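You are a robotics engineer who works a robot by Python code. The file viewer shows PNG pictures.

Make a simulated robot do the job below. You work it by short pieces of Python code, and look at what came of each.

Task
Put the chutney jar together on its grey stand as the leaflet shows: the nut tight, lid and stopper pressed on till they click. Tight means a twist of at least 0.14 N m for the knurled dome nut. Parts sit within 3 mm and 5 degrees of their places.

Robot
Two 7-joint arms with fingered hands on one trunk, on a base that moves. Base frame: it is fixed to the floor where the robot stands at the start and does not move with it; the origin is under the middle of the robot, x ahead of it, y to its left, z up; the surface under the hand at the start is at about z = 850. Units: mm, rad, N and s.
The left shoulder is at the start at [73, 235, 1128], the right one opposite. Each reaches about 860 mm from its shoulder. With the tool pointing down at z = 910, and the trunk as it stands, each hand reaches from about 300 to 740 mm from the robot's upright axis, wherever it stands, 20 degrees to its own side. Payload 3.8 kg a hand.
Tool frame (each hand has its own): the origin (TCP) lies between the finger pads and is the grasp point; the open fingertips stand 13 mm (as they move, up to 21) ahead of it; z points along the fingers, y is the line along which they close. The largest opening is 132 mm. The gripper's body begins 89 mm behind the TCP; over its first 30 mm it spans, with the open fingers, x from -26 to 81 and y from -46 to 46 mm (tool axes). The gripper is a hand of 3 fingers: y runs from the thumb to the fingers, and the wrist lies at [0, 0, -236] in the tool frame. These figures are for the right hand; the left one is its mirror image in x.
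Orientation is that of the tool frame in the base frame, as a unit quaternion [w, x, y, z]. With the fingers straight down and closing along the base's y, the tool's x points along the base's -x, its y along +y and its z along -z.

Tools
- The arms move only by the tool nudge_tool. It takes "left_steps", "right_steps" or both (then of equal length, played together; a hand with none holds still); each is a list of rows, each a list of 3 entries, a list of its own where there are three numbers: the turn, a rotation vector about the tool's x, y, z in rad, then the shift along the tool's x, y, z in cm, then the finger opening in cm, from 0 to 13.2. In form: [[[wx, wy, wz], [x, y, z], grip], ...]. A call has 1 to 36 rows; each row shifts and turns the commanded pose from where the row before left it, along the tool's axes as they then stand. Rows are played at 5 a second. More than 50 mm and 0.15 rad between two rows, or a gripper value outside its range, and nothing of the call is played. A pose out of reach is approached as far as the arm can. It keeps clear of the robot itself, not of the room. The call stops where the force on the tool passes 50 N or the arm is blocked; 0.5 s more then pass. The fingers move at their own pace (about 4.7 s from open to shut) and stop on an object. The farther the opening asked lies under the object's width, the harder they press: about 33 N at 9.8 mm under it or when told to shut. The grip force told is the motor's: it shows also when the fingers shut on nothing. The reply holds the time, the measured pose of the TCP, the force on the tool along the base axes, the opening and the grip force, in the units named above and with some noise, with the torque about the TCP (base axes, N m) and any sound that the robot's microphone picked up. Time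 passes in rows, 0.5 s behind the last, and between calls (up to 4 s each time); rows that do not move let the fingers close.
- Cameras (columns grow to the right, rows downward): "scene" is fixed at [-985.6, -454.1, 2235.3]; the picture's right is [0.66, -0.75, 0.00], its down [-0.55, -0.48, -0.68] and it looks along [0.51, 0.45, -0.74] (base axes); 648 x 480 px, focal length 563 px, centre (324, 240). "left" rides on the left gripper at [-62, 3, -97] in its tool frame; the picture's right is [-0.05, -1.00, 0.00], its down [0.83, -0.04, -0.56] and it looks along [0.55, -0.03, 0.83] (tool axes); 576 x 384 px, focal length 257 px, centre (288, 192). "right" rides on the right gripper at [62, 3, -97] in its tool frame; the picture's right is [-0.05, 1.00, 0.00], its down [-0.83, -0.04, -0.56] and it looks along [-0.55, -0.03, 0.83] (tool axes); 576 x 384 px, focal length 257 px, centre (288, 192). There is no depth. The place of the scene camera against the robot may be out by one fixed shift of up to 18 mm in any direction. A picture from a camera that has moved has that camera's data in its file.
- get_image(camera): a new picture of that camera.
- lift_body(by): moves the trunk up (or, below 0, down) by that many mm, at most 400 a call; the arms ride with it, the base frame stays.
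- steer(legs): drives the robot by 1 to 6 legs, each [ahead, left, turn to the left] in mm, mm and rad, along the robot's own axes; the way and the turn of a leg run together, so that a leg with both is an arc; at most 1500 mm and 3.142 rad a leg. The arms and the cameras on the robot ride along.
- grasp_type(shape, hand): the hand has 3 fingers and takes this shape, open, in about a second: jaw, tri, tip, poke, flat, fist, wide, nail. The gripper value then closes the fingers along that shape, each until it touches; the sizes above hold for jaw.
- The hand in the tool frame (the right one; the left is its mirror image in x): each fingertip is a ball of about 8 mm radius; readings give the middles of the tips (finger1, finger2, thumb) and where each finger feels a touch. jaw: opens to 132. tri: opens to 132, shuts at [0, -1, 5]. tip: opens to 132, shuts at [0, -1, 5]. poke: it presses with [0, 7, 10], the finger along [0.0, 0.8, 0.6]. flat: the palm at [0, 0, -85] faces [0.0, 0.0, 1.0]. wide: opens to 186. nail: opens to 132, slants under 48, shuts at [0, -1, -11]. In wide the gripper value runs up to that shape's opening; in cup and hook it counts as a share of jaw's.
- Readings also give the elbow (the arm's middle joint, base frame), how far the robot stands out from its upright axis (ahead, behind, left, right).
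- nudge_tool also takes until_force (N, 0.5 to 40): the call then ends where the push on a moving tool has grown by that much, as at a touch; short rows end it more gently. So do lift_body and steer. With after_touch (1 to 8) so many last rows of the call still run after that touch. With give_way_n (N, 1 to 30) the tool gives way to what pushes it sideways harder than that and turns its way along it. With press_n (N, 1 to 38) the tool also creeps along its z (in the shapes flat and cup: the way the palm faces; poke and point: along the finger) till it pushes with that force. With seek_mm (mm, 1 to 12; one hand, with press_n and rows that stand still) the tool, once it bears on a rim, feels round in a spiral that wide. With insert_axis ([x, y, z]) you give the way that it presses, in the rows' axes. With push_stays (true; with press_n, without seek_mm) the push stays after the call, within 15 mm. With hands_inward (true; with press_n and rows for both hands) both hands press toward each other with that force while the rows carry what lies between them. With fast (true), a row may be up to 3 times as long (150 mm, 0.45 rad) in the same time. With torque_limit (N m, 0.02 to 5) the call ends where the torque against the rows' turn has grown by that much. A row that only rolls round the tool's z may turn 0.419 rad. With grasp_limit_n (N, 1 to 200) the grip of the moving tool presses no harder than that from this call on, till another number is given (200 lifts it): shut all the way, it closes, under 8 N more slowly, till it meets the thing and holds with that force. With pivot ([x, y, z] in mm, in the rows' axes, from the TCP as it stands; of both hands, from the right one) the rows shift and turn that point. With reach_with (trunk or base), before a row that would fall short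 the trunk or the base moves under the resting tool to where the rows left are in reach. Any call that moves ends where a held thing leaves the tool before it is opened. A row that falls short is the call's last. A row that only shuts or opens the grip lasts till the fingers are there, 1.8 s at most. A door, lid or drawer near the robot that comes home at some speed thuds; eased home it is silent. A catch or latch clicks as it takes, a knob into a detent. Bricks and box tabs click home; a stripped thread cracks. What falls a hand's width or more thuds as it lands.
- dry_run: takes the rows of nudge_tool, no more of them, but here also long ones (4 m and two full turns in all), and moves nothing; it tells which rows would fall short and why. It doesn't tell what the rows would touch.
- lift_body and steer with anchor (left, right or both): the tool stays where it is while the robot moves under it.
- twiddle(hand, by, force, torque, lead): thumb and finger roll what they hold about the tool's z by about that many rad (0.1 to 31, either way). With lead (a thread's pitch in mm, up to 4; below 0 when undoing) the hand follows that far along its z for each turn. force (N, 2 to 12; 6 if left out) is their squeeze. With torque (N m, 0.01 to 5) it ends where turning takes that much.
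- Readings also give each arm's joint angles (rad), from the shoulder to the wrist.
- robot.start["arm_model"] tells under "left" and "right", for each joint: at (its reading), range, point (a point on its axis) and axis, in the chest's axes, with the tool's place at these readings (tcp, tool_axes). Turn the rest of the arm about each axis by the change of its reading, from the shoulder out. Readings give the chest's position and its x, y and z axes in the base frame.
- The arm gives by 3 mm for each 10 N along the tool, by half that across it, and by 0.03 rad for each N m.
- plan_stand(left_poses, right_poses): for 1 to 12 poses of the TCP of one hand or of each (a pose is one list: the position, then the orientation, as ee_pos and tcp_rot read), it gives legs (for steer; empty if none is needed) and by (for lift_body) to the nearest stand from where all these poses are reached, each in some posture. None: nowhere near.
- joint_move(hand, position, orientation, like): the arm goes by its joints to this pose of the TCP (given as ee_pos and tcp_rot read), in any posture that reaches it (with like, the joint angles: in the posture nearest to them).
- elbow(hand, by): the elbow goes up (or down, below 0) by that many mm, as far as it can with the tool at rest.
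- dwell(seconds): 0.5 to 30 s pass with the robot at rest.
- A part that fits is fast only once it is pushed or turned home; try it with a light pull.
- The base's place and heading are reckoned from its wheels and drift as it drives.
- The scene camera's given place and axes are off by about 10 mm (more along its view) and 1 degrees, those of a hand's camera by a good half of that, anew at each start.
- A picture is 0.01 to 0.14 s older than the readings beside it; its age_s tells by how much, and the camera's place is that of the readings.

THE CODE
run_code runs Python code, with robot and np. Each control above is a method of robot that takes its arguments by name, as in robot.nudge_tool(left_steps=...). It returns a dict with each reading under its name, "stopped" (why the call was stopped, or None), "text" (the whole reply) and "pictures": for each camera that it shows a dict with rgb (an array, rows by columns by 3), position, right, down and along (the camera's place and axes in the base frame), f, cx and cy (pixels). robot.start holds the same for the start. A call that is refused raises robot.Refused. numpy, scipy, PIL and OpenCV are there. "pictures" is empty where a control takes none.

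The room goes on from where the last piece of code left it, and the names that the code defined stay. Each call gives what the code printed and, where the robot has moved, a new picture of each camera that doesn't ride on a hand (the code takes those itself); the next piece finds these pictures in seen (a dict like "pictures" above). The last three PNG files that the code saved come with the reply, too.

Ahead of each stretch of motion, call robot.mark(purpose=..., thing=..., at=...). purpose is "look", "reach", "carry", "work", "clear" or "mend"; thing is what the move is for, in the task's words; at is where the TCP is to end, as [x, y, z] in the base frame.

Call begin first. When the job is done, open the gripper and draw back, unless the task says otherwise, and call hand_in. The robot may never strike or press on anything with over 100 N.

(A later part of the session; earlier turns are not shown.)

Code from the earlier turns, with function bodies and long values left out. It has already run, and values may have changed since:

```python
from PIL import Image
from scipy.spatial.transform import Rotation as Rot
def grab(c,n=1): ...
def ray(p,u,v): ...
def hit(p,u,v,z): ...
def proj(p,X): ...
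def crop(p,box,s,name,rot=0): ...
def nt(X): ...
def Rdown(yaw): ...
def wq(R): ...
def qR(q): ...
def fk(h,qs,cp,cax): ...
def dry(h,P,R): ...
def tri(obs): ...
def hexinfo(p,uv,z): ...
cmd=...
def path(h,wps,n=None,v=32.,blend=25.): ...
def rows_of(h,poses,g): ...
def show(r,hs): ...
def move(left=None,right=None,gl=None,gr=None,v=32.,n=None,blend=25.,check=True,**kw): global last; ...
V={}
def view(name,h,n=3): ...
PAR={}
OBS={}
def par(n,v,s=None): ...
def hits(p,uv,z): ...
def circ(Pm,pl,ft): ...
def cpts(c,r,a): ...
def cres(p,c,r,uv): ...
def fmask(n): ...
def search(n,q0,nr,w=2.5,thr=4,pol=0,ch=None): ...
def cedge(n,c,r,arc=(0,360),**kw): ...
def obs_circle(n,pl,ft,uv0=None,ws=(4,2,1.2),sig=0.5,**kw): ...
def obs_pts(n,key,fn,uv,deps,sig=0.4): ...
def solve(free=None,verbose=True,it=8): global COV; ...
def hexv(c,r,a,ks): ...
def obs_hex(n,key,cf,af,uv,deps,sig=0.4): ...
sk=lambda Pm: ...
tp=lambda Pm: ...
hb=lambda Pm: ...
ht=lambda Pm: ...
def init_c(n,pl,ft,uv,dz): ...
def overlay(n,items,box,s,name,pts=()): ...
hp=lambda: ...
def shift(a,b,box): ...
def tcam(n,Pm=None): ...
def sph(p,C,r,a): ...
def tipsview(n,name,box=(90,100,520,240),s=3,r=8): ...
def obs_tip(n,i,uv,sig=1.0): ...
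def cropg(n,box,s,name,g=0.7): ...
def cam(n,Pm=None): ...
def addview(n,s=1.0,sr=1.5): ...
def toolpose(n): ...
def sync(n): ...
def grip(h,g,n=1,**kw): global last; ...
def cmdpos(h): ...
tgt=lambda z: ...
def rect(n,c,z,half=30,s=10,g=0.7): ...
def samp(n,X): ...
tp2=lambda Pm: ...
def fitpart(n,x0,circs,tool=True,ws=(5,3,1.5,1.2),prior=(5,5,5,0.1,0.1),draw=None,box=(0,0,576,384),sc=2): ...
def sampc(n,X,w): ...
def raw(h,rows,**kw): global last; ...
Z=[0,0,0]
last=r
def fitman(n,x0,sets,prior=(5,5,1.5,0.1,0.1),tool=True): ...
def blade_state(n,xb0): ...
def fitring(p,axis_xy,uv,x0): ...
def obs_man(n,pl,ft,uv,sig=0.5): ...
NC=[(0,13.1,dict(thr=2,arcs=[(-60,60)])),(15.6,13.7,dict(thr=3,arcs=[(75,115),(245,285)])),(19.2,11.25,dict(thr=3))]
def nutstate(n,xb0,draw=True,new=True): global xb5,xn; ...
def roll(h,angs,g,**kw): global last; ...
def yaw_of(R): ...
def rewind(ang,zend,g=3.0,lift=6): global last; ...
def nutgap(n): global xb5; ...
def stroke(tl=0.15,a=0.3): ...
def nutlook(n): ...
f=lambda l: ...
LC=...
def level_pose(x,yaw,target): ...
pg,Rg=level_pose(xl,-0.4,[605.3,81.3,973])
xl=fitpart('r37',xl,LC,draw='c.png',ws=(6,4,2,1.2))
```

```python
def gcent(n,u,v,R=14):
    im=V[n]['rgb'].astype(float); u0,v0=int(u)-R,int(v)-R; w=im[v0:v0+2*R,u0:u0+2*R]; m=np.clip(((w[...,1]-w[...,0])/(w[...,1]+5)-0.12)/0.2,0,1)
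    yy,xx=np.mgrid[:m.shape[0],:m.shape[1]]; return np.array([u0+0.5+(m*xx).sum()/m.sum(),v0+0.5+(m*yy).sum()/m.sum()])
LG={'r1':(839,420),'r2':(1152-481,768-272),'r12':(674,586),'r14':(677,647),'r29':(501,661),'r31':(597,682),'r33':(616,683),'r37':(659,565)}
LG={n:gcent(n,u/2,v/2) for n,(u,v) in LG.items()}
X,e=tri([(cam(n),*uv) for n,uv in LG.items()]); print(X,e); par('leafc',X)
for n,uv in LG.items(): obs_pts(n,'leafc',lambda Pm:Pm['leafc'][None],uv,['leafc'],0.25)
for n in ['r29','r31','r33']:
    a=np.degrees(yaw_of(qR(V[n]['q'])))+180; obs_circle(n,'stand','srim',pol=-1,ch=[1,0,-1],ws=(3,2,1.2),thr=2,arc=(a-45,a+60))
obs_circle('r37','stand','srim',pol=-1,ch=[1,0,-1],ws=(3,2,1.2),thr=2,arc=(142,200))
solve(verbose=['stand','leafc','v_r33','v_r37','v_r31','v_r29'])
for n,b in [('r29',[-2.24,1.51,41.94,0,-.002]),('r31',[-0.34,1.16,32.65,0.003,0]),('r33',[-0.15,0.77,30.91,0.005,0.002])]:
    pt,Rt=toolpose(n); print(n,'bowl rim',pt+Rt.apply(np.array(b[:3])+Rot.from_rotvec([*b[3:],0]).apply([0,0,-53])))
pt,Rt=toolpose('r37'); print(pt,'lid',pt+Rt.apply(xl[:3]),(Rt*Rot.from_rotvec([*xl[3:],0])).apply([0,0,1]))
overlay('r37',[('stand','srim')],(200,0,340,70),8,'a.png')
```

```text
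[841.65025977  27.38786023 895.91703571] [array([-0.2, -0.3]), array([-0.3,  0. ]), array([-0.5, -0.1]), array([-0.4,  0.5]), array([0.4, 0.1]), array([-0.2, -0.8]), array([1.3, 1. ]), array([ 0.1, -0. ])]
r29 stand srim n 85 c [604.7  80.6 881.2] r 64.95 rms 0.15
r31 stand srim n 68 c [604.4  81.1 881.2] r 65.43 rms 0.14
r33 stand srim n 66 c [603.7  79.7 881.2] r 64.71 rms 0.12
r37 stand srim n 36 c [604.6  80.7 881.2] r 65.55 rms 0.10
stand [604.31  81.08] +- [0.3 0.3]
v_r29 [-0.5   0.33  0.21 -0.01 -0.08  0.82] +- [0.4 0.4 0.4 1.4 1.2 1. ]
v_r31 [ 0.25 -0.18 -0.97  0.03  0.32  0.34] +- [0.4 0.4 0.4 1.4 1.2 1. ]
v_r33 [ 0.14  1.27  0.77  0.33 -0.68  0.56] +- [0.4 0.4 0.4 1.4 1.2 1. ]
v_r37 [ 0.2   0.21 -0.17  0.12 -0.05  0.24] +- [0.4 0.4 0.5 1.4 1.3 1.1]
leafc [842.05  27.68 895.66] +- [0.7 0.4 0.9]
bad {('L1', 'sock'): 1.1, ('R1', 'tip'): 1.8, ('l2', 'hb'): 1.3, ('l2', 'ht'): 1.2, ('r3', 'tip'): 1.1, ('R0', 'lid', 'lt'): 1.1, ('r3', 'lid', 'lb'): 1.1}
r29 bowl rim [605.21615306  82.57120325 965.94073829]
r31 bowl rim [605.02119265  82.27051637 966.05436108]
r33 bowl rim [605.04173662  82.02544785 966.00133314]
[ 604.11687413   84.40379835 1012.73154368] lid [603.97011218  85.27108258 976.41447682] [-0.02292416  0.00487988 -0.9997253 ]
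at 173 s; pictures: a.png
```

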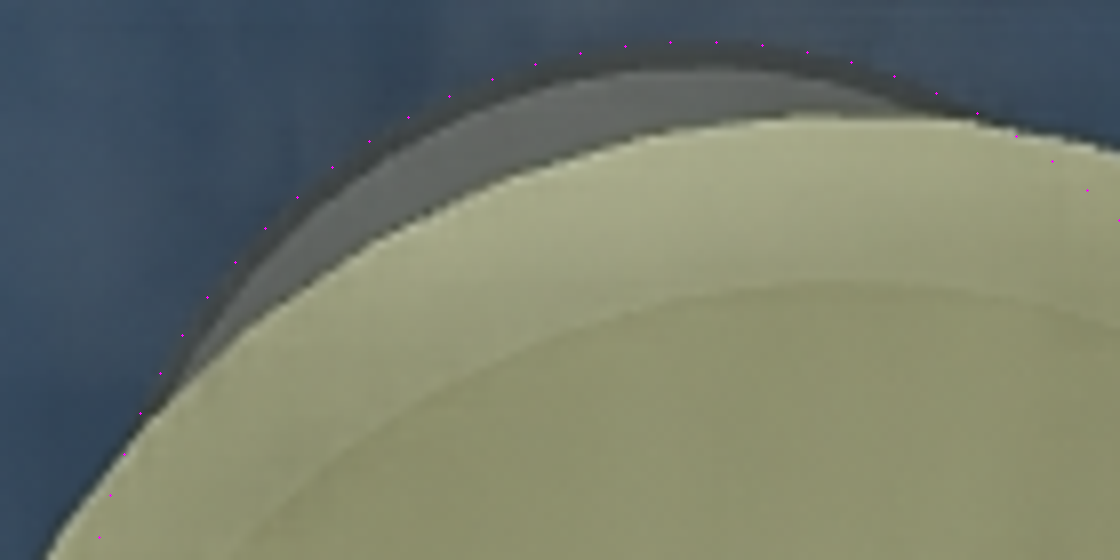

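```python
view('l35','left'); addview('l35')
cropg('l35',(380,60,576,300),4,'a.png',0.7)
cropg('r37',(0,0,576,384),2,'b.png',0.7)
print(list(PAR.keys()))
```

```text
l35 cam [ 747.3  231.2 1096.6] mount [-61.9   4.6 -96.9]
['cam_left', 'cam_right', 'v_R1', 'v_L1', 'v_r1', 'v_l1', 'v_r2', 'v_l2', 'v_R0', 'v_L0', 'mat', 'stand', 'sock', 'sock_a', 'spin', 'hexb', 'hext', 'spin_a', 'tip', 'yel', 'yhole', 'white', 'whole', 'bowl', 'bhole', 'srim', 'sring', 'sboss', 'wrim', 'wrimi', 'wfloor', 'yrim', 'brim', 'green', 'gtop', 'red', 'rtop', 'tipr', 'v_r3', 'v_r4', 'v_r5', 'v_r6', 'v_r7', 'v_r8', 'spin2', 'v_r9', 'v_l4', 'brimi', 'bfloor', 'bstep', 'sringo', 'sbot', 'v_l5', 'v_l6', 'v_l7', 'v_l8', 'v_l9', 'v_r10', 'v_r11', 'v_r12', 'v_r13', 'v_r14', 'v_r15', 'v_l10', 'rhole', 'v_l11', 'v_l12', 'v_l13', 'v_l14', 'v_l15', 'v_l16', 'v_l17', 'v_l18', 'yhub', 'v_l19', 'v_l20', 'v_l21', 'v_l22', 'v_l23', 'v_l24', 'v_l25', 'v_l26', 'v_l27', 'v_l28', 'v_l29', 'v_l30', 'v_l31', 'v_l32', 'nut', 'nb', 'nk', 'ntop', 'v_r16', 'v_l33', 'v_r17', 'v_r18', 'v_r19', 'v_r20', 'v_r21', 'v_r22', 'v_r23', 'v_r24', 'v_r25', 'v_r26', 'v_r27', 'v_r28', 'v_r29', 'v_r30', 'v_r31', 'v_r32', 'lid', 'lb', 'lt', 'lc0', 'lc1', 'lc2', 'lh', 'v_r33', 'v_r34', 'v_r35', 'v_r36', 'v_r37', 'v_l34', 'leafc', 'v_l35']
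at 173 s; pictures: a.png, b.png
```

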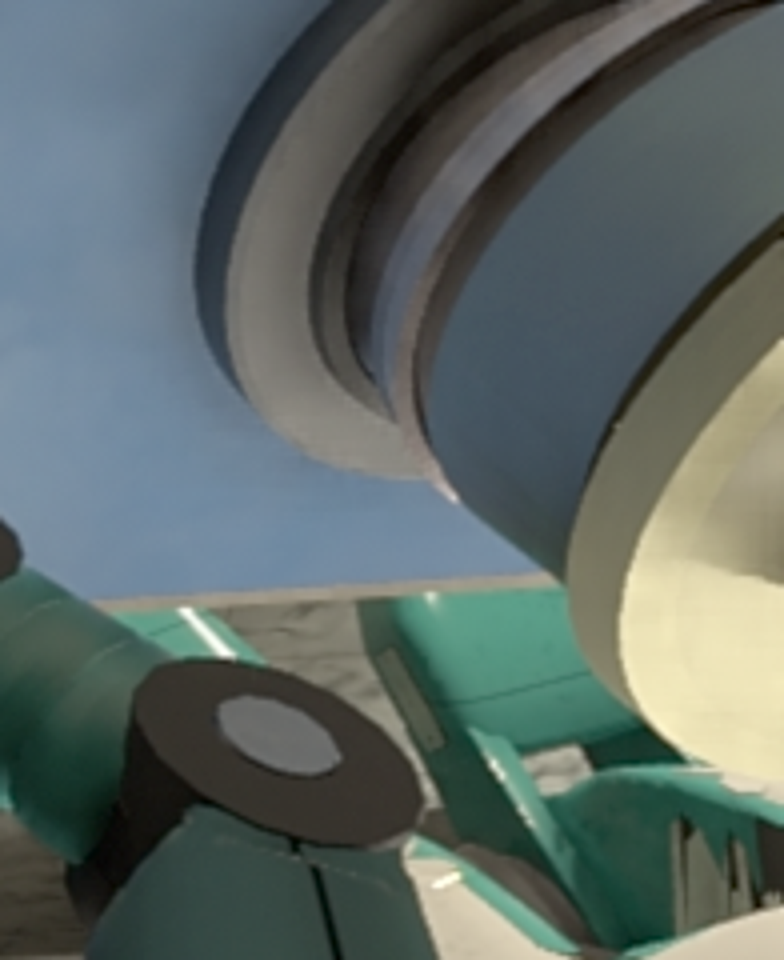

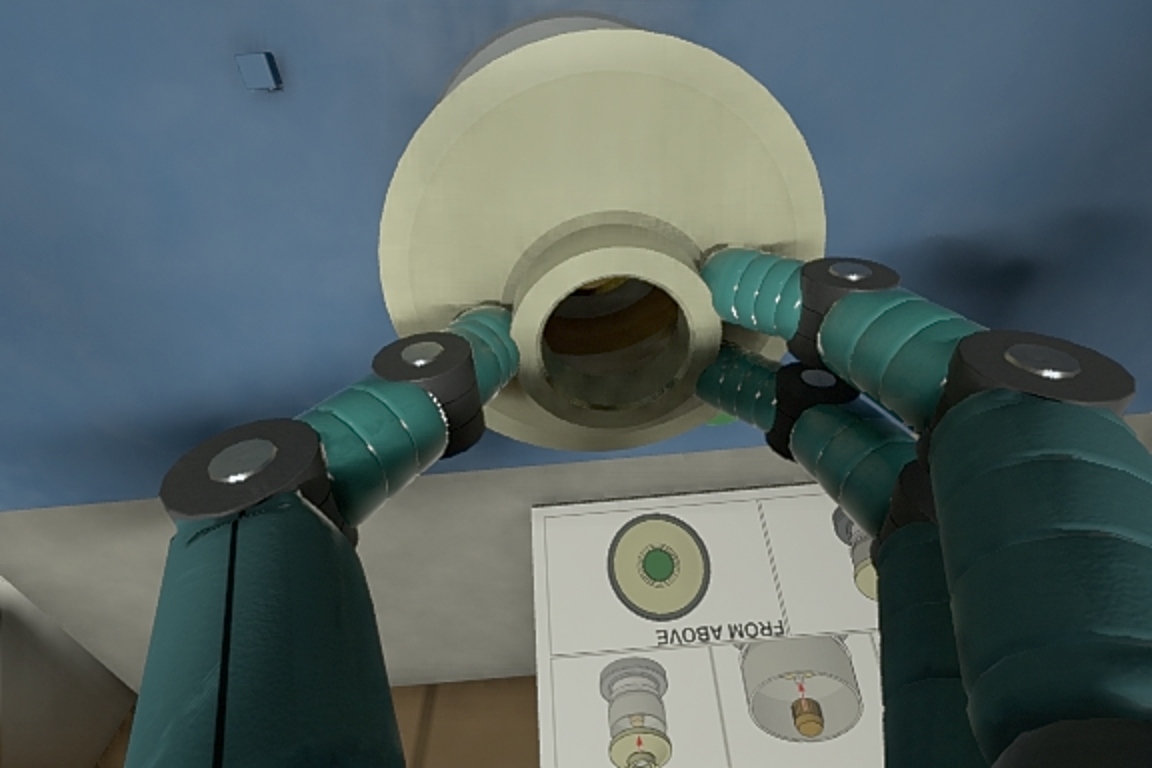

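```python
pt,Rt=toolpose('r37')
Rl=Rt*Rot.from_rotvec([xl[3],xl[4],0]); zl=Rl.apply([0,0,1]); pl=pt+Rt.apply(xl[:3]); print(pl,zl)
w=np.cross(zl,[0,0,-1])*0.8; dR=Rot.from_rotvec(w)
want=np.array([605.05,82.2,970.5]); d=want-pl; d[:2]*=0.8
Rn=dR*cmd['right']['R']
p0=cmd['right']['p'].copy()
pn=p0+cmd['right']['R'].apply(xl[:3])+d-Rn.apply(xl[:3]); print(pn-p0,w)
robot.mark(purpose='carry',thing='lid',at=[605,82,997])
move(right=[(pn,Rn)],n=2,until_force=4)
view('r38','right'); addview('r38'); view('l36','left'); addview('l36')
cropg('l36',(380,60,576,300),4,'a.png',0.7)
cropg('r38',(0,0,576,384),2,'b.png',0.7)
```

```text
[603.97011218  85.27108258 976.41447682] [-0.02292416  0.00487988 -0.9997253 ]
[ 0.19783834 -2.31507903 -5.91622096] [-0.0039039  -0.01833933 -0.        ]
t 173.8 stopped None
  right pos [604.8, 81.1, 1003.2] cmd [ 605.    78.4 1003.6] rot [0.025, 0.196, 0.98, 0.019] F [0.3, -0.2, 0.7] T [-0.01, 0.0, 0.02] w 37.8 gf 16.0
    tips [[12.4, 27.5, 5.6], [-11.6, 27.0, 5.0], [0.1, -27.3, 3.9]] elbow [537.1, -213.2, 1185.5] t=-1 q [2.066, 0.478, -1.145, 1.496, 1.656, -1.714, 0.305]
  > right_touch: [[7.5, 23.4, 7.2], [-9.4, 22.9, 7.6], [0.2, -21.5, 3.8]]
  > right joints allow a turn about the tool's z of: [2.618, -3.316]
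r38 cam [ 543.8  104.7 1100.3] mount [ 61.3   3.  -99.7]
l36 cam [ 747.4  231.4 1096.5] mount [-62.    4.5 -96.9]
at 174 s; pictures: scene, a.png, b.png
```

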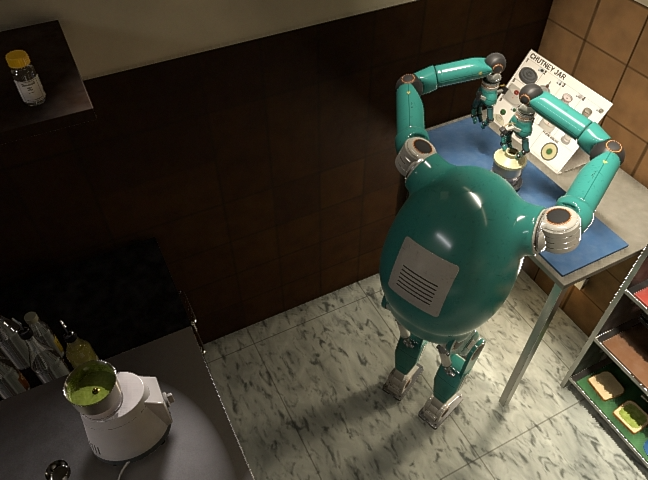

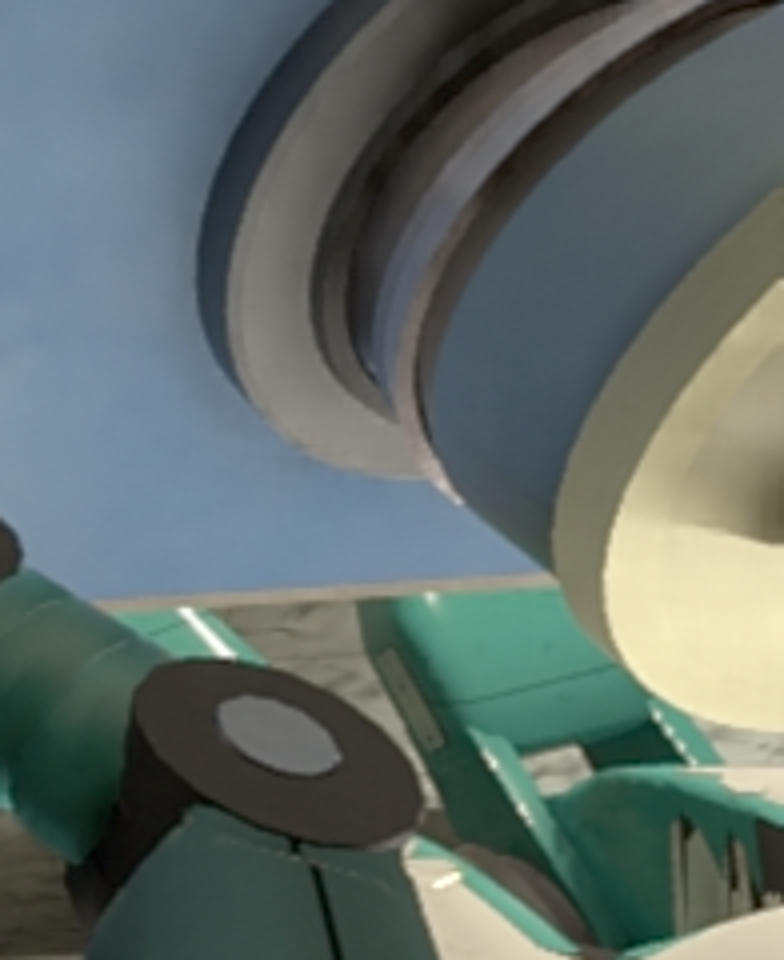

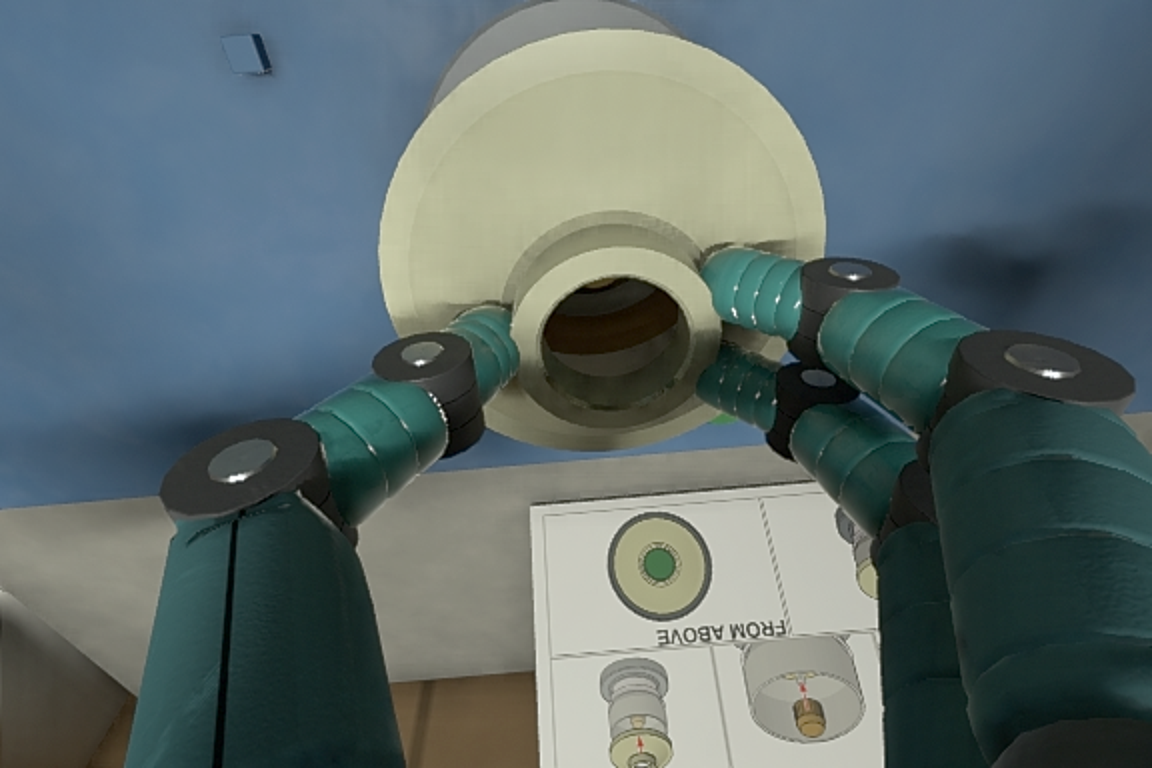

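```python
n='r38'
obs_circle(n,'stand','srim',pol=-1,ch=[1,0,-1],ws=(3,2,1.2),thr=2,arc=(125,200))
obs_pts(n,'leafc',lambda Pm:Pm['leafc'][None],gcent(n,330,282),['leafc'],0.25)
print([k for k in OBS if k[0] in('r37','l34','r36')])
obs_circle('l36','stand','srim',pol=-1,ch=[1,0,-1],ws=(3,2,1.2),thr=2,arc=(30,160))
solve(verbose=['v_r38','v_l36','v_l34'])
pt,Rt=toolpose(n); print(pt)
xl2=fitpart(n,xl,LC,tool=True,ws=(3,1.5,1.2))
for x in (xl,xl2):
    Rl=Rt*Rot.from_rotvec([x[3],x[4],0]); zl=Rl.apply([0,0,1]); pl=pt+Rt.apply(x[:3]); print(pl,zl)
overlay('l36',[(pl,57.4),(pl+[0,0,8.6],57.4),('stand','srim'),([605.05,82.2,966],52.7)],(380,60,576,300),4,'a.png')
```

```text
r38 stand srim n 23 c [604.1  80.1 881.2] r 64.84 rms 0.12
[('r37', 'leafc'), ('r37', 'stand', 'srim')]
l36 stand srim n 63 c [605.4  81.5 881.2] r 64.82 rms 0.20
v_l34 [0. 0. 0. 0. 0. 0.] +- [1.  1.  1.  1.5 1.5 1.5]
v_r38 [ 0.13  0.86 -0.83  0.58  0.52  0.06] +- [0.4 0.4 0.5 1.4 1.3 1.1]
v_l36 [-0.62 -0.16  0.37  0.08  0.23 -0.16] +- [0.6 0.5 0.7 1.4 1.4 1.4]
bad {('L1', 'sock'): 1.1, ('R1', 'tip'): 1.8, ('l2', 'hb'): 1.3, ('l2', 'ht'): 1.2, ('r3', 'tip'): 1.1, ('R0', 'lid', 'lt'): 1.1, ('r3', 'lid', 'lb'): 1.1}
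[ 605.15608879   81.36338475 1004.9841787 ]
fit r38 [ 1.01 -0.59 36.46] tilt deg [2.5 2.3] sd [0.04 0.05 0.09 0.   0.  ] [(47, -0.35), (54, 0.58), (21, -0.21), (29, -0.19)]
[605.81938005  82.14866045 968.67100681] [-0.00048415  0.00248687 -0.99999679]
[605.97131482  82.16292295 968.51827182] [-0.000172    0.00194006 -0.9999981 ]
at 174 s; pictures: a.png
```

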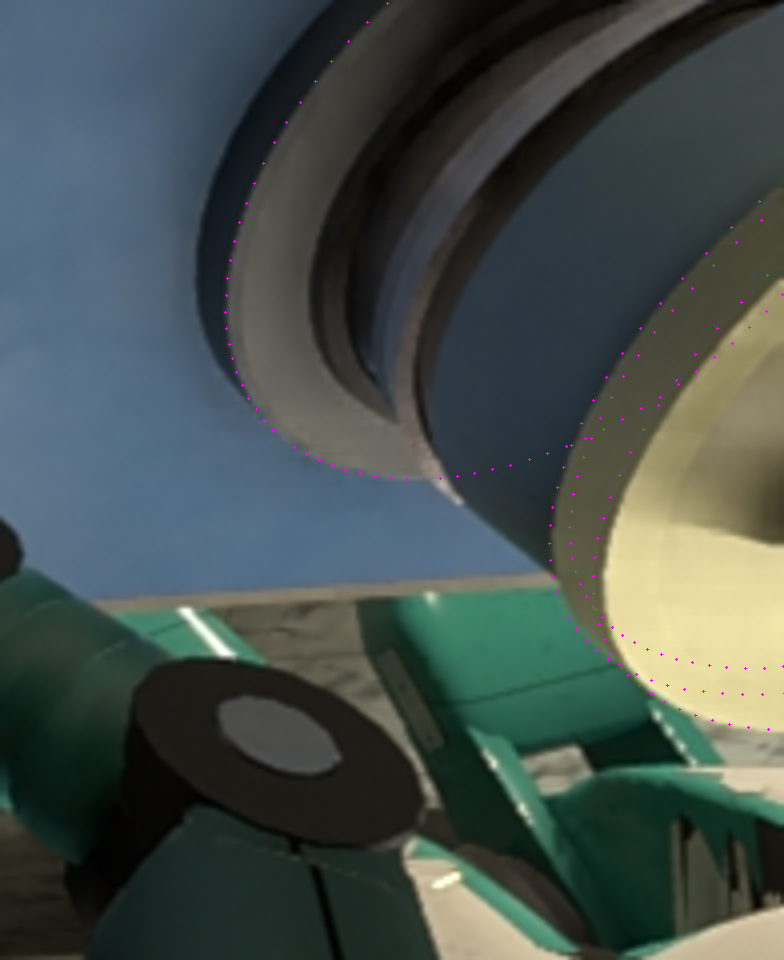

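```python
p0=cmd['right']['p'].copy()
r=move(right=[(p0+[-0.6,0,-1.5],None),(p0+[-0.6,0,-11],None)],n=8,blend=1,until_force=5)
cmd['right']['p']=cmdpos('right'); print(cmd['right']['p'])
view('r39','right'); addview('r39'); view('l37','left'); addview('l37')
xl2=fitpart('r39',xl,LC,tool=True,ws=(3,1.5,1.2))
cropg('l37',(380,60,576,300),4,'a.png',0.7)
cropg('r39',(0,0,576,384),2,'b.png',0.7)
```

```text
t 175.8 stopped stopped in row 8 (right hand): the force on the tool changed by as much as was asked; the commanded pose now lies on the row's line, as far along as the tool got
  right pos [604.0, 79.7, 998.2] cmd [604.4  78.4 992.6] rot [0.024, 0.197, 0.98, 0.019] F [0.5, -0.3, 0.7] T [-0.01, 0.03, 0.0] w 38.1 gf 16.1
    tips [[12.4, 27.5, 5.6], [-11.6, 27.0, 5.0], [0.1, -27.3, 3.9]] elbow [536.2, -217.8, 1183.0] t=-6 q [2.07, 0.489, -1.168, 1.513, 1.663, -1.693, 0.312]
  > right_touch: [[8.0, 23.1, 5.5], [-8.4, 22.7, 8.0], [1.7, -21.5, 4.3]]
  > right joints allow a turn about the tool's z of: [2.618, -3.316]
  > stopped in row 8 (right hand): the force on the tool changed by as much as was asked; the commanded pose now lies on the row's line, as far along as the tool got
[603.50668336  78.42831244 997.46972782]
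r39 cam [ 543.8  104.6 1093.8] mount [ 61.3   4.2 -98. ]
l37 cam [ 747.3  231.3 1096.5] mount [-62.    4.5 -96.9]
fit r39 [ 0.94 -0.62 36.43] tilt deg [2.7 2.1] sd [0.04 0.05 0.1  0.   0.  ] [(47, -0.32), (53, 0.56), (21, -0.32), (31, -0.28)]
at 176 s; pictures: scene, a.png, b.png
```

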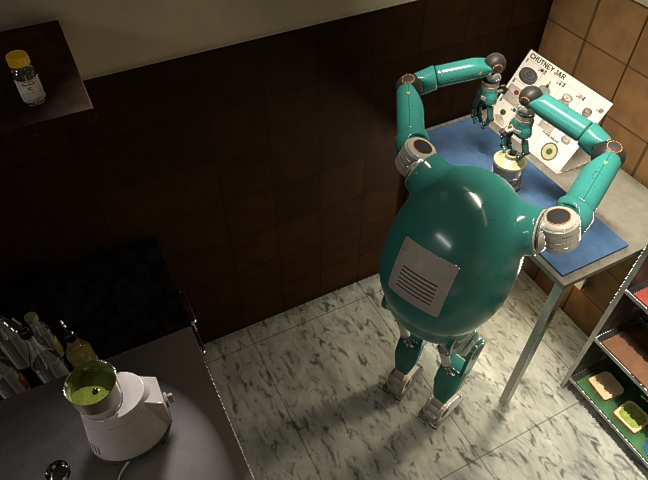

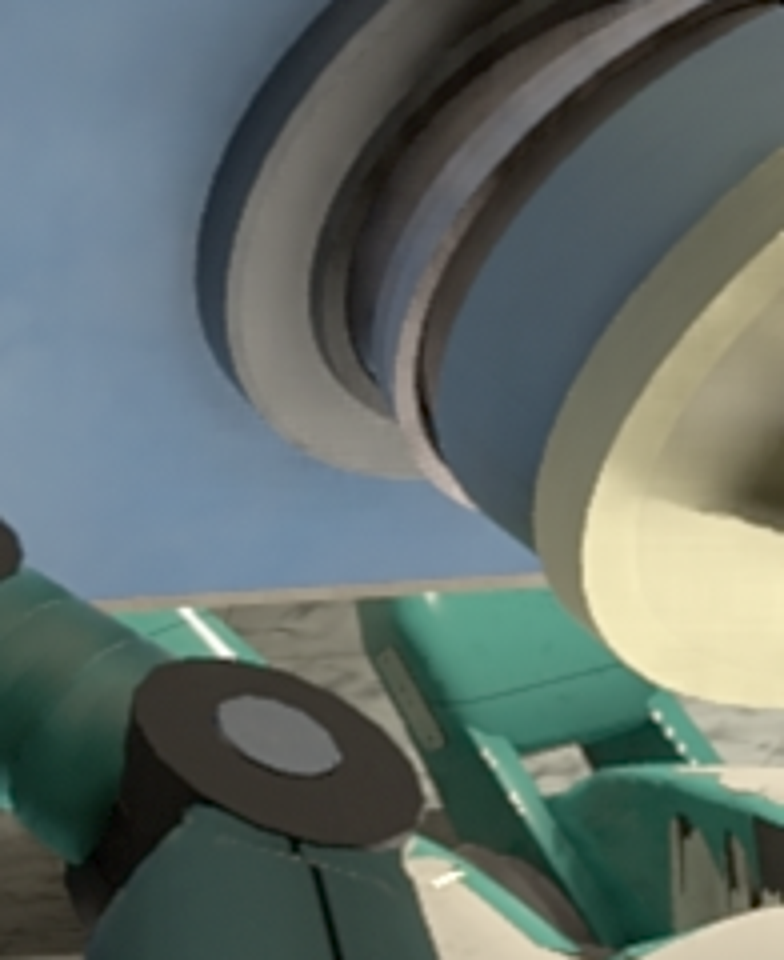

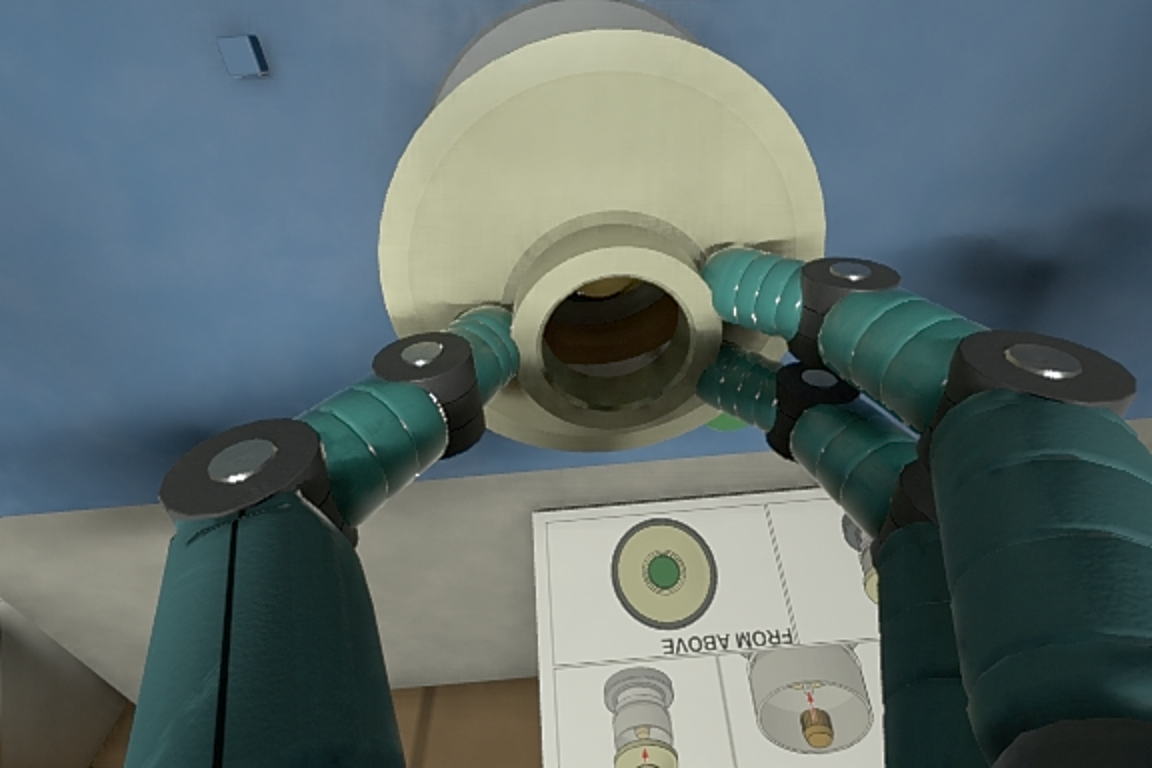

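```python
def lidmeas(n,u,v,x0,arc=(125,200)):
    obs_circle(n,'stand','srim',pol=-1,ch=[1,0,-1],ws=(3,2,1.2),thr=2,arc=arc)
    obs_pts(n,'leafc',lambda Pm:Pm['leafc'][None],gcent(n,u,v),['leafc'],0.25)
    solve(verbose=['v_'+n])
    pt,Rt=toolpose(n); x=fitpart(n,x0,LC,tool=True,ws=(4,3,1.5,1.2))
    Rl=Rt*Rot.from_rotvec([x[3],x[4],0]); zl=Rl.apply([0,0,1]); pl=pt+Rt.apply(x[:3]); print('tcp',pt,'lid',pl,zl)
    return x,pl
xl2,pl=lidmeas('r39',332,286,xl)
obs_circle('l37','stand','srim',pol=-1,ch=[1,0,-1],ws=(3,2,1.2),thr=2,arc=(30,160)); solve(verbose=[])
overlay('l37',[(pl,57.4),(pl+[0,0,8.6],57.4),('stand','srim')],(380,60,576,300),4,'a.png')
```

```text
r39 stand srim n 24 c [605.   82.  881.2] r 65.09 rms 0.14
v_r39 [-0.44 -0.83  0.16 -0.44  0.07 -0.15] +- [0.4 0.4 0.5 1.4 1.3 1.1]
bad {('L1', 'sock'): 1.1, ('R1', 'tip'): 1.8, ('l2', 'hb'): 1.3, ('l2', 'ht'): 1.2, ('r3', 'tip'): 1.1, ('R0', 'lid', 'lt'): 1.1, ('r3', 'lid', 'lb'): 1.1}
fit r39 [ 0.96 -0.63 36.38] tilt deg [2.7 2.1] sd [0.04 0.05 0.1  0.   0.  ] [(47, -0.31), (53, 0.45), (21, -0.32), (31, -0.3)]
tcp [604.47677341  79.70976189 999.37025521] lid [605.28255156  80.52297829 962.99024943] [ 0.0007327  -0.00090528 -0.99999932]
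l37 stand srim n 63 c [605.3  81.7 881.2] r 64.66 rms 0.21
at 176 s; pictures: a.png
```

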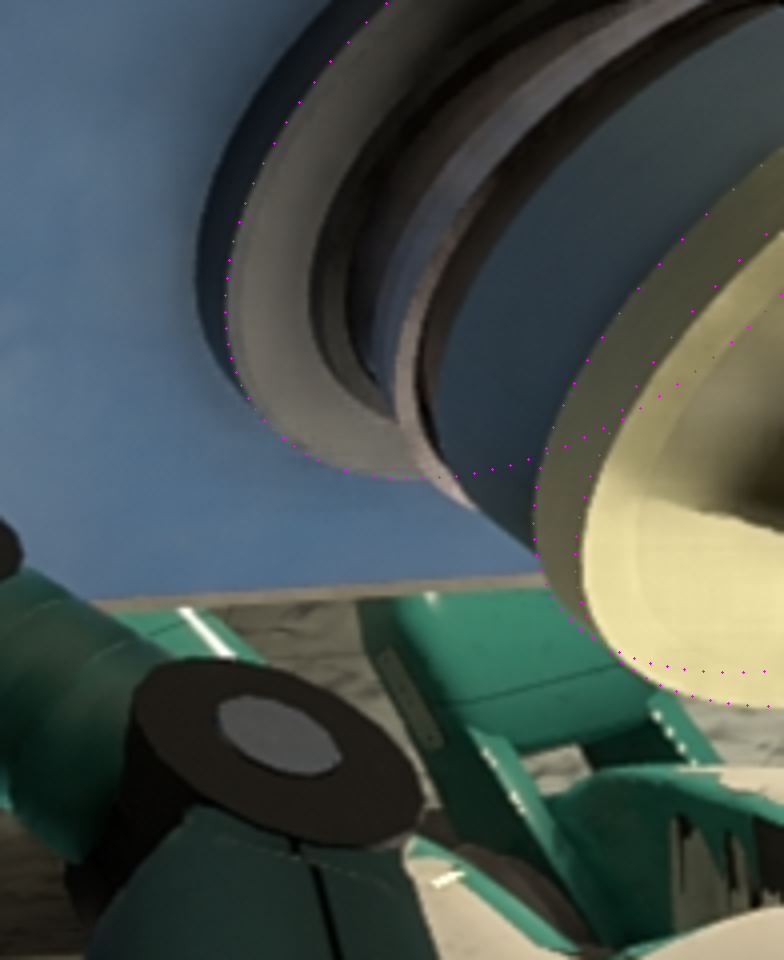

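```python
robot.mark(purpose='work',thing='lid',at=[604,80,994])
ax=cmd['right']['R'].inv().apply([0,0,-1]); print(ax)
r=raw('right',[[Z,Z,0]]*6,press_n=25,insert_axis=[float(a) for a in ax])
view('r40','right'); addview('r40'); view('l38','left'); addview('l38')
xl3=fitpart('r40',xl2,LC,tool=True,ws=(6,4,3,1.5,1.2))
cropg('l38',(380,60,576,300),4,'a.png',0.7)
cropg('r40',(0,0,576,384),2,'b.png',0.7)
```

```text
[ 0.03918182 -0.04055181  0.9984089 ]
t 177.2 stopped None
  right pos [603.5, 79.0, 996.6] cmd [604.3  78.8 984.2] rot [0.027, 0.198, 0.98, 0.023] F [1.5, -1.2, 25.4] T [-0.08, 0.06, -0.04] w 40.0 gf 16.0
    tips [[12.2, 27.5, 4.5], [-11.6, 27.0, 5.0], [-0.3, -27.1, 3.1]] elbow [538.8, -218.9, 1181.5] t=-6 q [2.061, 0.489, -1.166, 1.518, 1.653, -1.686, 0.316]
  > left_mean force: [-0.12, 0.15, -0.09]
  > right_mean force: [1.4, -0.79, 18.72]
  > right_touch: [[7.8, 25.0, 8.9], [-8.3, 23.8, 9.7], [2.1, -24.6, 7.0]]
  > right joints allow a turn about the tool's z of: [2.618, -3.316]
  > heard: snap
r40 cam [ 543.5  103.4 1092.3] mount [ 60.5   4.6 -98.3]
l38 cam [ 747.2  230.6 1096.6] mount [-62.8   4.9 -98.2]
fit r40 [ 0.94 -0.78 35.54] tilt deg [3.2 2.2] sd [0.04 0.05 0.1  0.   0.  ] [(47, -0.39), (53, 0.51), (21, -0.09), (28, 0.09)]
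at 177 s; pictures: scene, a.png, b.png
```

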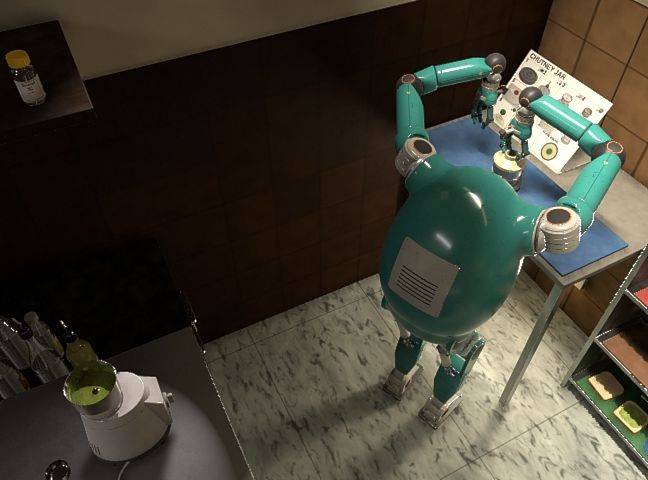

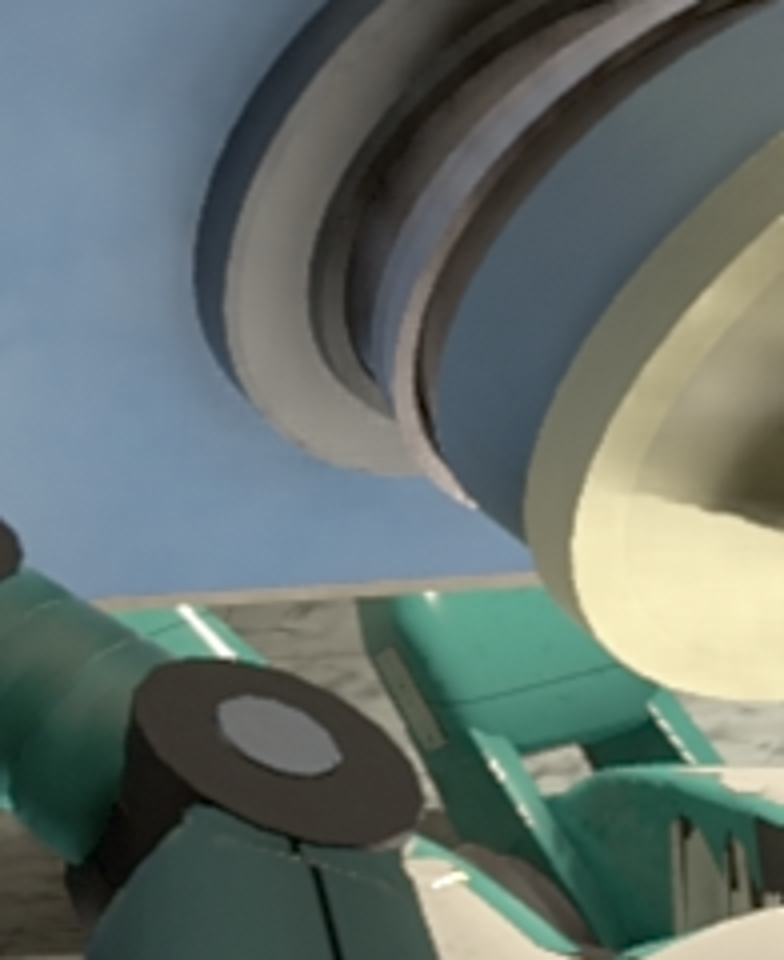

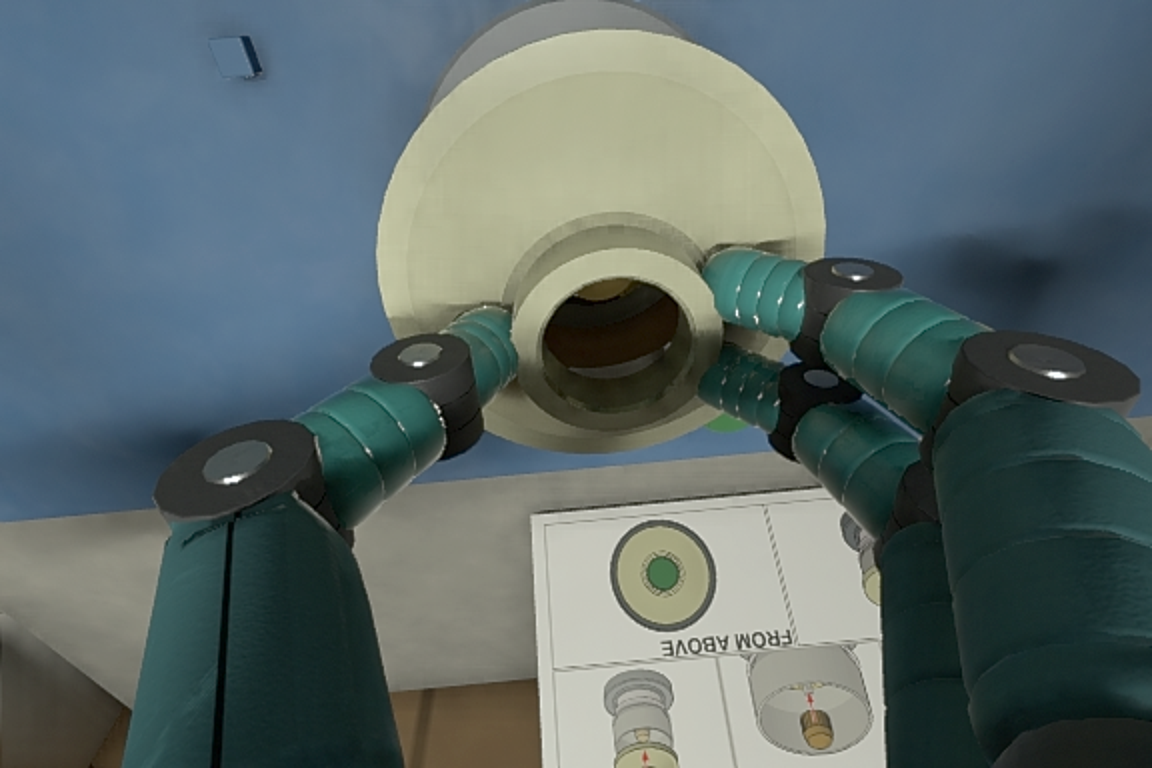

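```python
xl3,pl=lidmeas('r40',332,287,xl3)
print(cmdpos('right'))
view('r41','right'); addview('r41')
xl4,pl=lidmeas('r41',332,287,xl3)
g=robot.get_image(camera='right'); print(g['text'])
```

```text
r40 stand srim n 24 c [605.9  80.9 881.1] r 65.11 rms 0.09
v_r40 [-1.09  0.1  -0.7   0.18  1.01 -0.2 ] +- [0.4 0.4 0.5 1.4 1.3 1.1]
bad {('L1', 'sock'): 1.1, ('R1', 'tip'): 1.8, ('l2', 'hb'): 1.3, ('l2', 'ht'): 1.2, ('r3', 'tip'): 1.1, ('R0', 'lid', 'lt'): 1.1, ('r3', 'lid', 'lb'): 1.1}
fit r40 [ 0.97 -0.78 35.44] tilt deg [3.2 2.2] sd [0.04 0.05 0.1  0.   0.  ] [(47, -0.41), (54, 0.53), (21, -0.15), (30, 0.17)]
tcp [604.14865093  80.01746431 997.26543748] lid [605.07930888  80.89489423 961.82597933] [ 0.00243722 -0.00188824 -0.99999525]
[604.32963189  78.79218001 984.1601957 ]
r41 cam [ 543.5  103.4 1092.3] mount [ 60.5   4.6 -98.3]
r41 stand srim n 25 c [606.2  80.8 881.3] r 65.40 rms 0.13
v_r41 [-1.02  0.14 -0.68  0.2   0.92 -0.33] +- [0.4 0.4 0.5 1.4 1.3 1.1]
bad {('L1', 'sock'): 1.1, ('R1', 'tip'): 1.8, ('l2', 'hb'): 1.3, ('l2', 'ht'): 1.2, ('r3', 'tip'): 1.1, ('R0', 'lid', 'lt'): 1.1, ('r3', 'lid', 'lb'): 1.1}
fit r41 [ 1.   -0.78 35.45] tilt deg [3.2 2.2] sd [0.04 0.05 0.09 0.   0.  ] [(47, -0.39), (53, 0.52), (21, -0.18), (29, 0.02)]
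tcp [604.2294328   80.04601201 997.29753233] lid [605.140752    80.93573124 961.84866029] [ 0.00245306 -0.00187764 -0.99999523]
taken
at 177 s; pictures: scene
```

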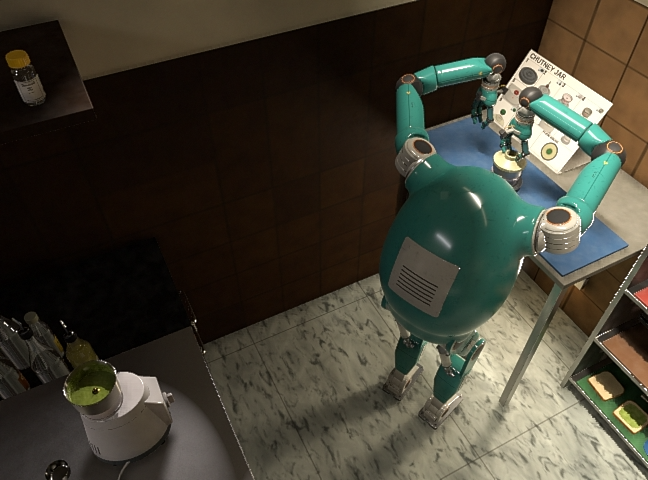

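```python
robot.mark(purpose='work',thing='lid',at=[604,80,999])
p0=cmdpos('right'); cmd['right']['p']=p0
up=lambda mm:[Z,[float(v) for v in -ax*mm/10],0]
r=raw('right',[up(4),up(4),up(3),up(1.5),up(1),up(0),up(0),up(0)])
view('r42','right'); addview('r42'); view('l39','left'); addview('l39')
xl4,pl=lidmeas('r42',332,286,xl3)
cropg('l39',(380,60,576,300),4,'a.png',0.7)
cropg('l37',(380,60,576,300),4,'b.png',0.7)
```

```text
t 178.8 stopped None
  right pos [603.6, 77.8, 998.3] cmd [604.4  78.7 997.3] rot [0.024, 0.196, 0.98, 0.019] F [0.2, 0.1, -2.7] T [-0.01, -0.02, -0.01] w 39.1 gf 16.1
    tips [[12.2, 26.8, 5.0], [-11.6, 27.0, 5.0], [-0.3, -27.1, 3.1]] elbow [541.2, -217.7, 1186.0] t=-4 q [2.065, 0.49, -1.161, 1.517, 1.66, -1.696, 0.314]
  > left_mean force: [-0.08, -0.18, -0.09]
  > right_mean force: [-0.25, 0.36, -2.33]
  > right_touch: [[7.6, 23.8, 7.2], [-8.9, 21.8, 6.6], [1.2, -20.7, 4.3]]
  > right joints allow a turn about the tool's z of: [2.618, -3.316]
r42 cam [ 543.1  102.8 1093.7] mount [ 61.6   4.3 -97.8]
l39 cam [ 748.   231.9 1098.1] mount [-62.7   3.7 -99.4]
r42 stand srim n 23 c [604.2  81.1 881.4] r 64.71 rms 0.09
v_r42 [ 0.05  0.06 -0.31  0.12  0.23 -0.3 ] +- [0.4 0.4 0.5 1.4 1.3 1.1]
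bad {('L1', 'sock'): 1.1, ('R1', 'tip'): 1.8, ('l2', 'hb'): 1.3, ('l2', 'ht'): 1.2, ('r3', 'tip'): 1.1, ('R0', 'lid', 'lt'): 1.1, ('r3', 'lid', 'lb'): 1.1}
fit r42 [ 1.14 -0.64 36.19] tilt deg [2.4 2.4] sd [0.04 0.06 0.1  0.   0.  ] [(48, -0.37), (53, 0.53), (21, -0.11), (25, -0.12)]
tcp [604.3543098   78.85185653 998.83614675] lid [605.01427607  79.72971271 962.63755397] [-0.00039884  0.00652925 -0.9999786 ]
at 179 s; pictures: scene, a.png, b.png
```

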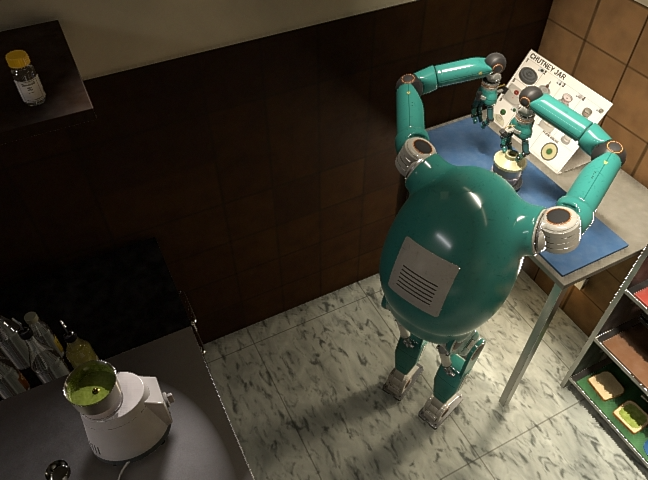

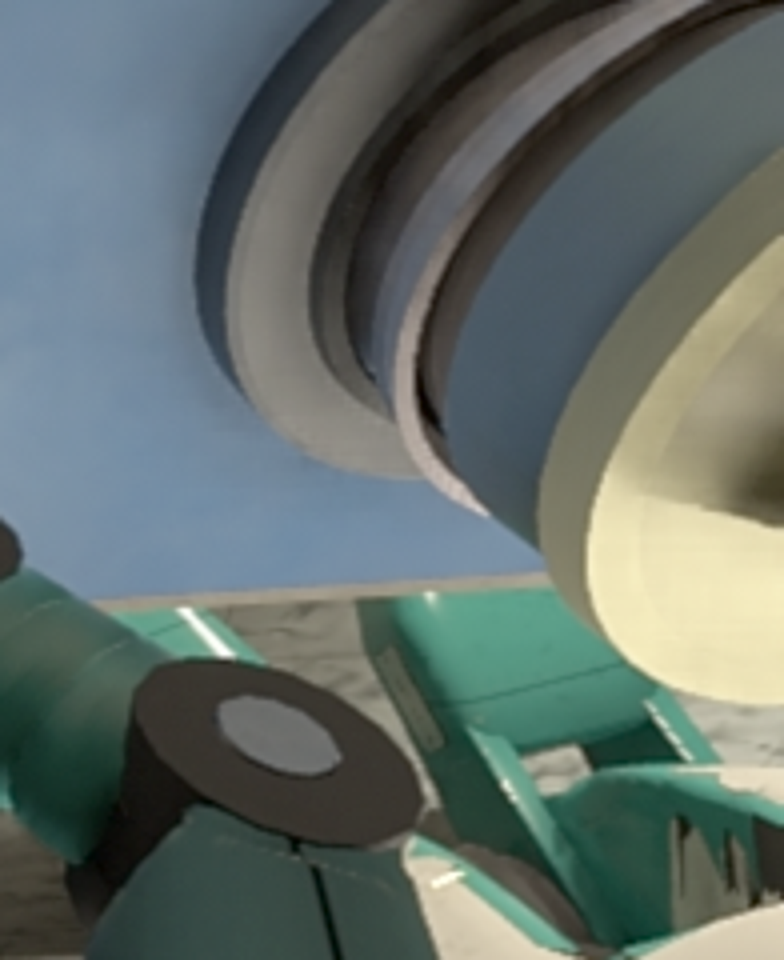

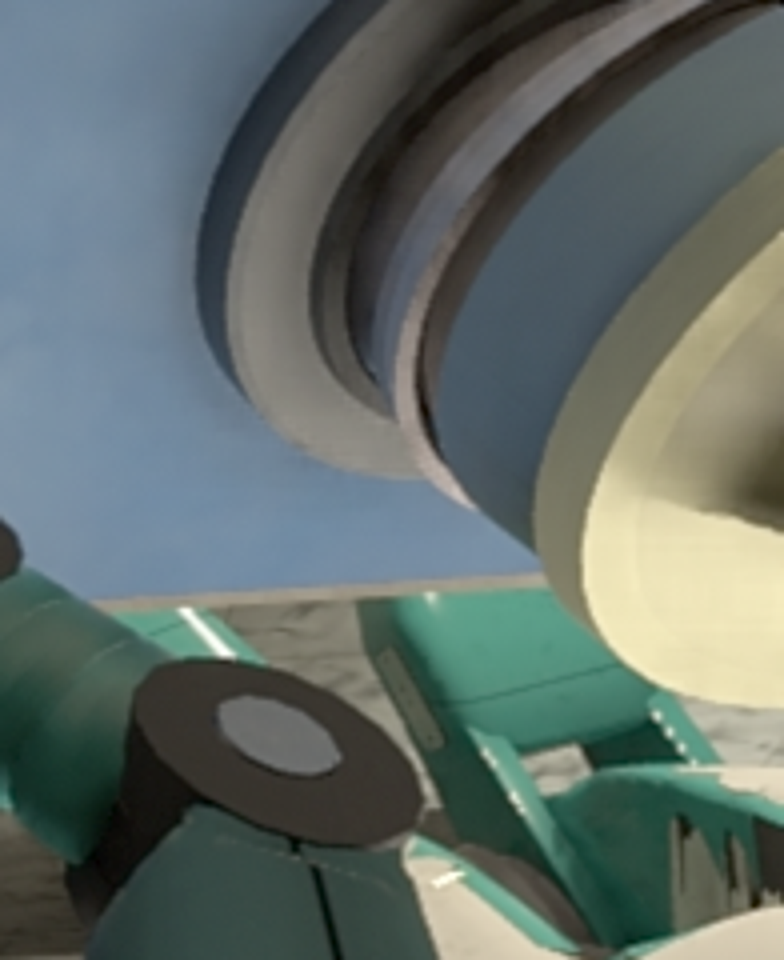

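```python
ims=[]
for n in ['l35','l37','l38','l39']:
    im=Image.fromarray((255*(V[n]['rgb']/255.)**0.6).astype(np.uint8)).crop((450,40,576,230)); ims.append(np.array(im.resize((im.width*3,im.height*3),Image.BICUBIC)))
Image.fromarray(np.concatenate(ims,1)).save('a.png')
for k in ['white','wrim','wrimi','wfloor','whole','bowl','bhole','brim','bfloor','bstep','spin','stand','sring','sringo','sboss']:
    print(k,PAR[k])
```

```text
white [740.62949552 223.00834084]
wrim [36.39201174 53.20993658]
wrimi [36.44415997 49.80038385]
wfloor [26.54499365 45.18561972]
whole [25.55106151  5.5       ]
bowl [ 631.30772935 -134.37629851]
bhole [0.80390434 6.54684401]
brim [52.60322529 52.72631857]
bfloor [ 0.64773536 41.71958193]
bstep [25.  49.5]
spin [734.1353656   51.85810233]
stand [604.46149645  81.08802726]
sring [23.4 44.6]
sringo [23.4 49.6]
sboss [27.20034414 21.0399596 ]
at 179 s; pictures: a.png
```

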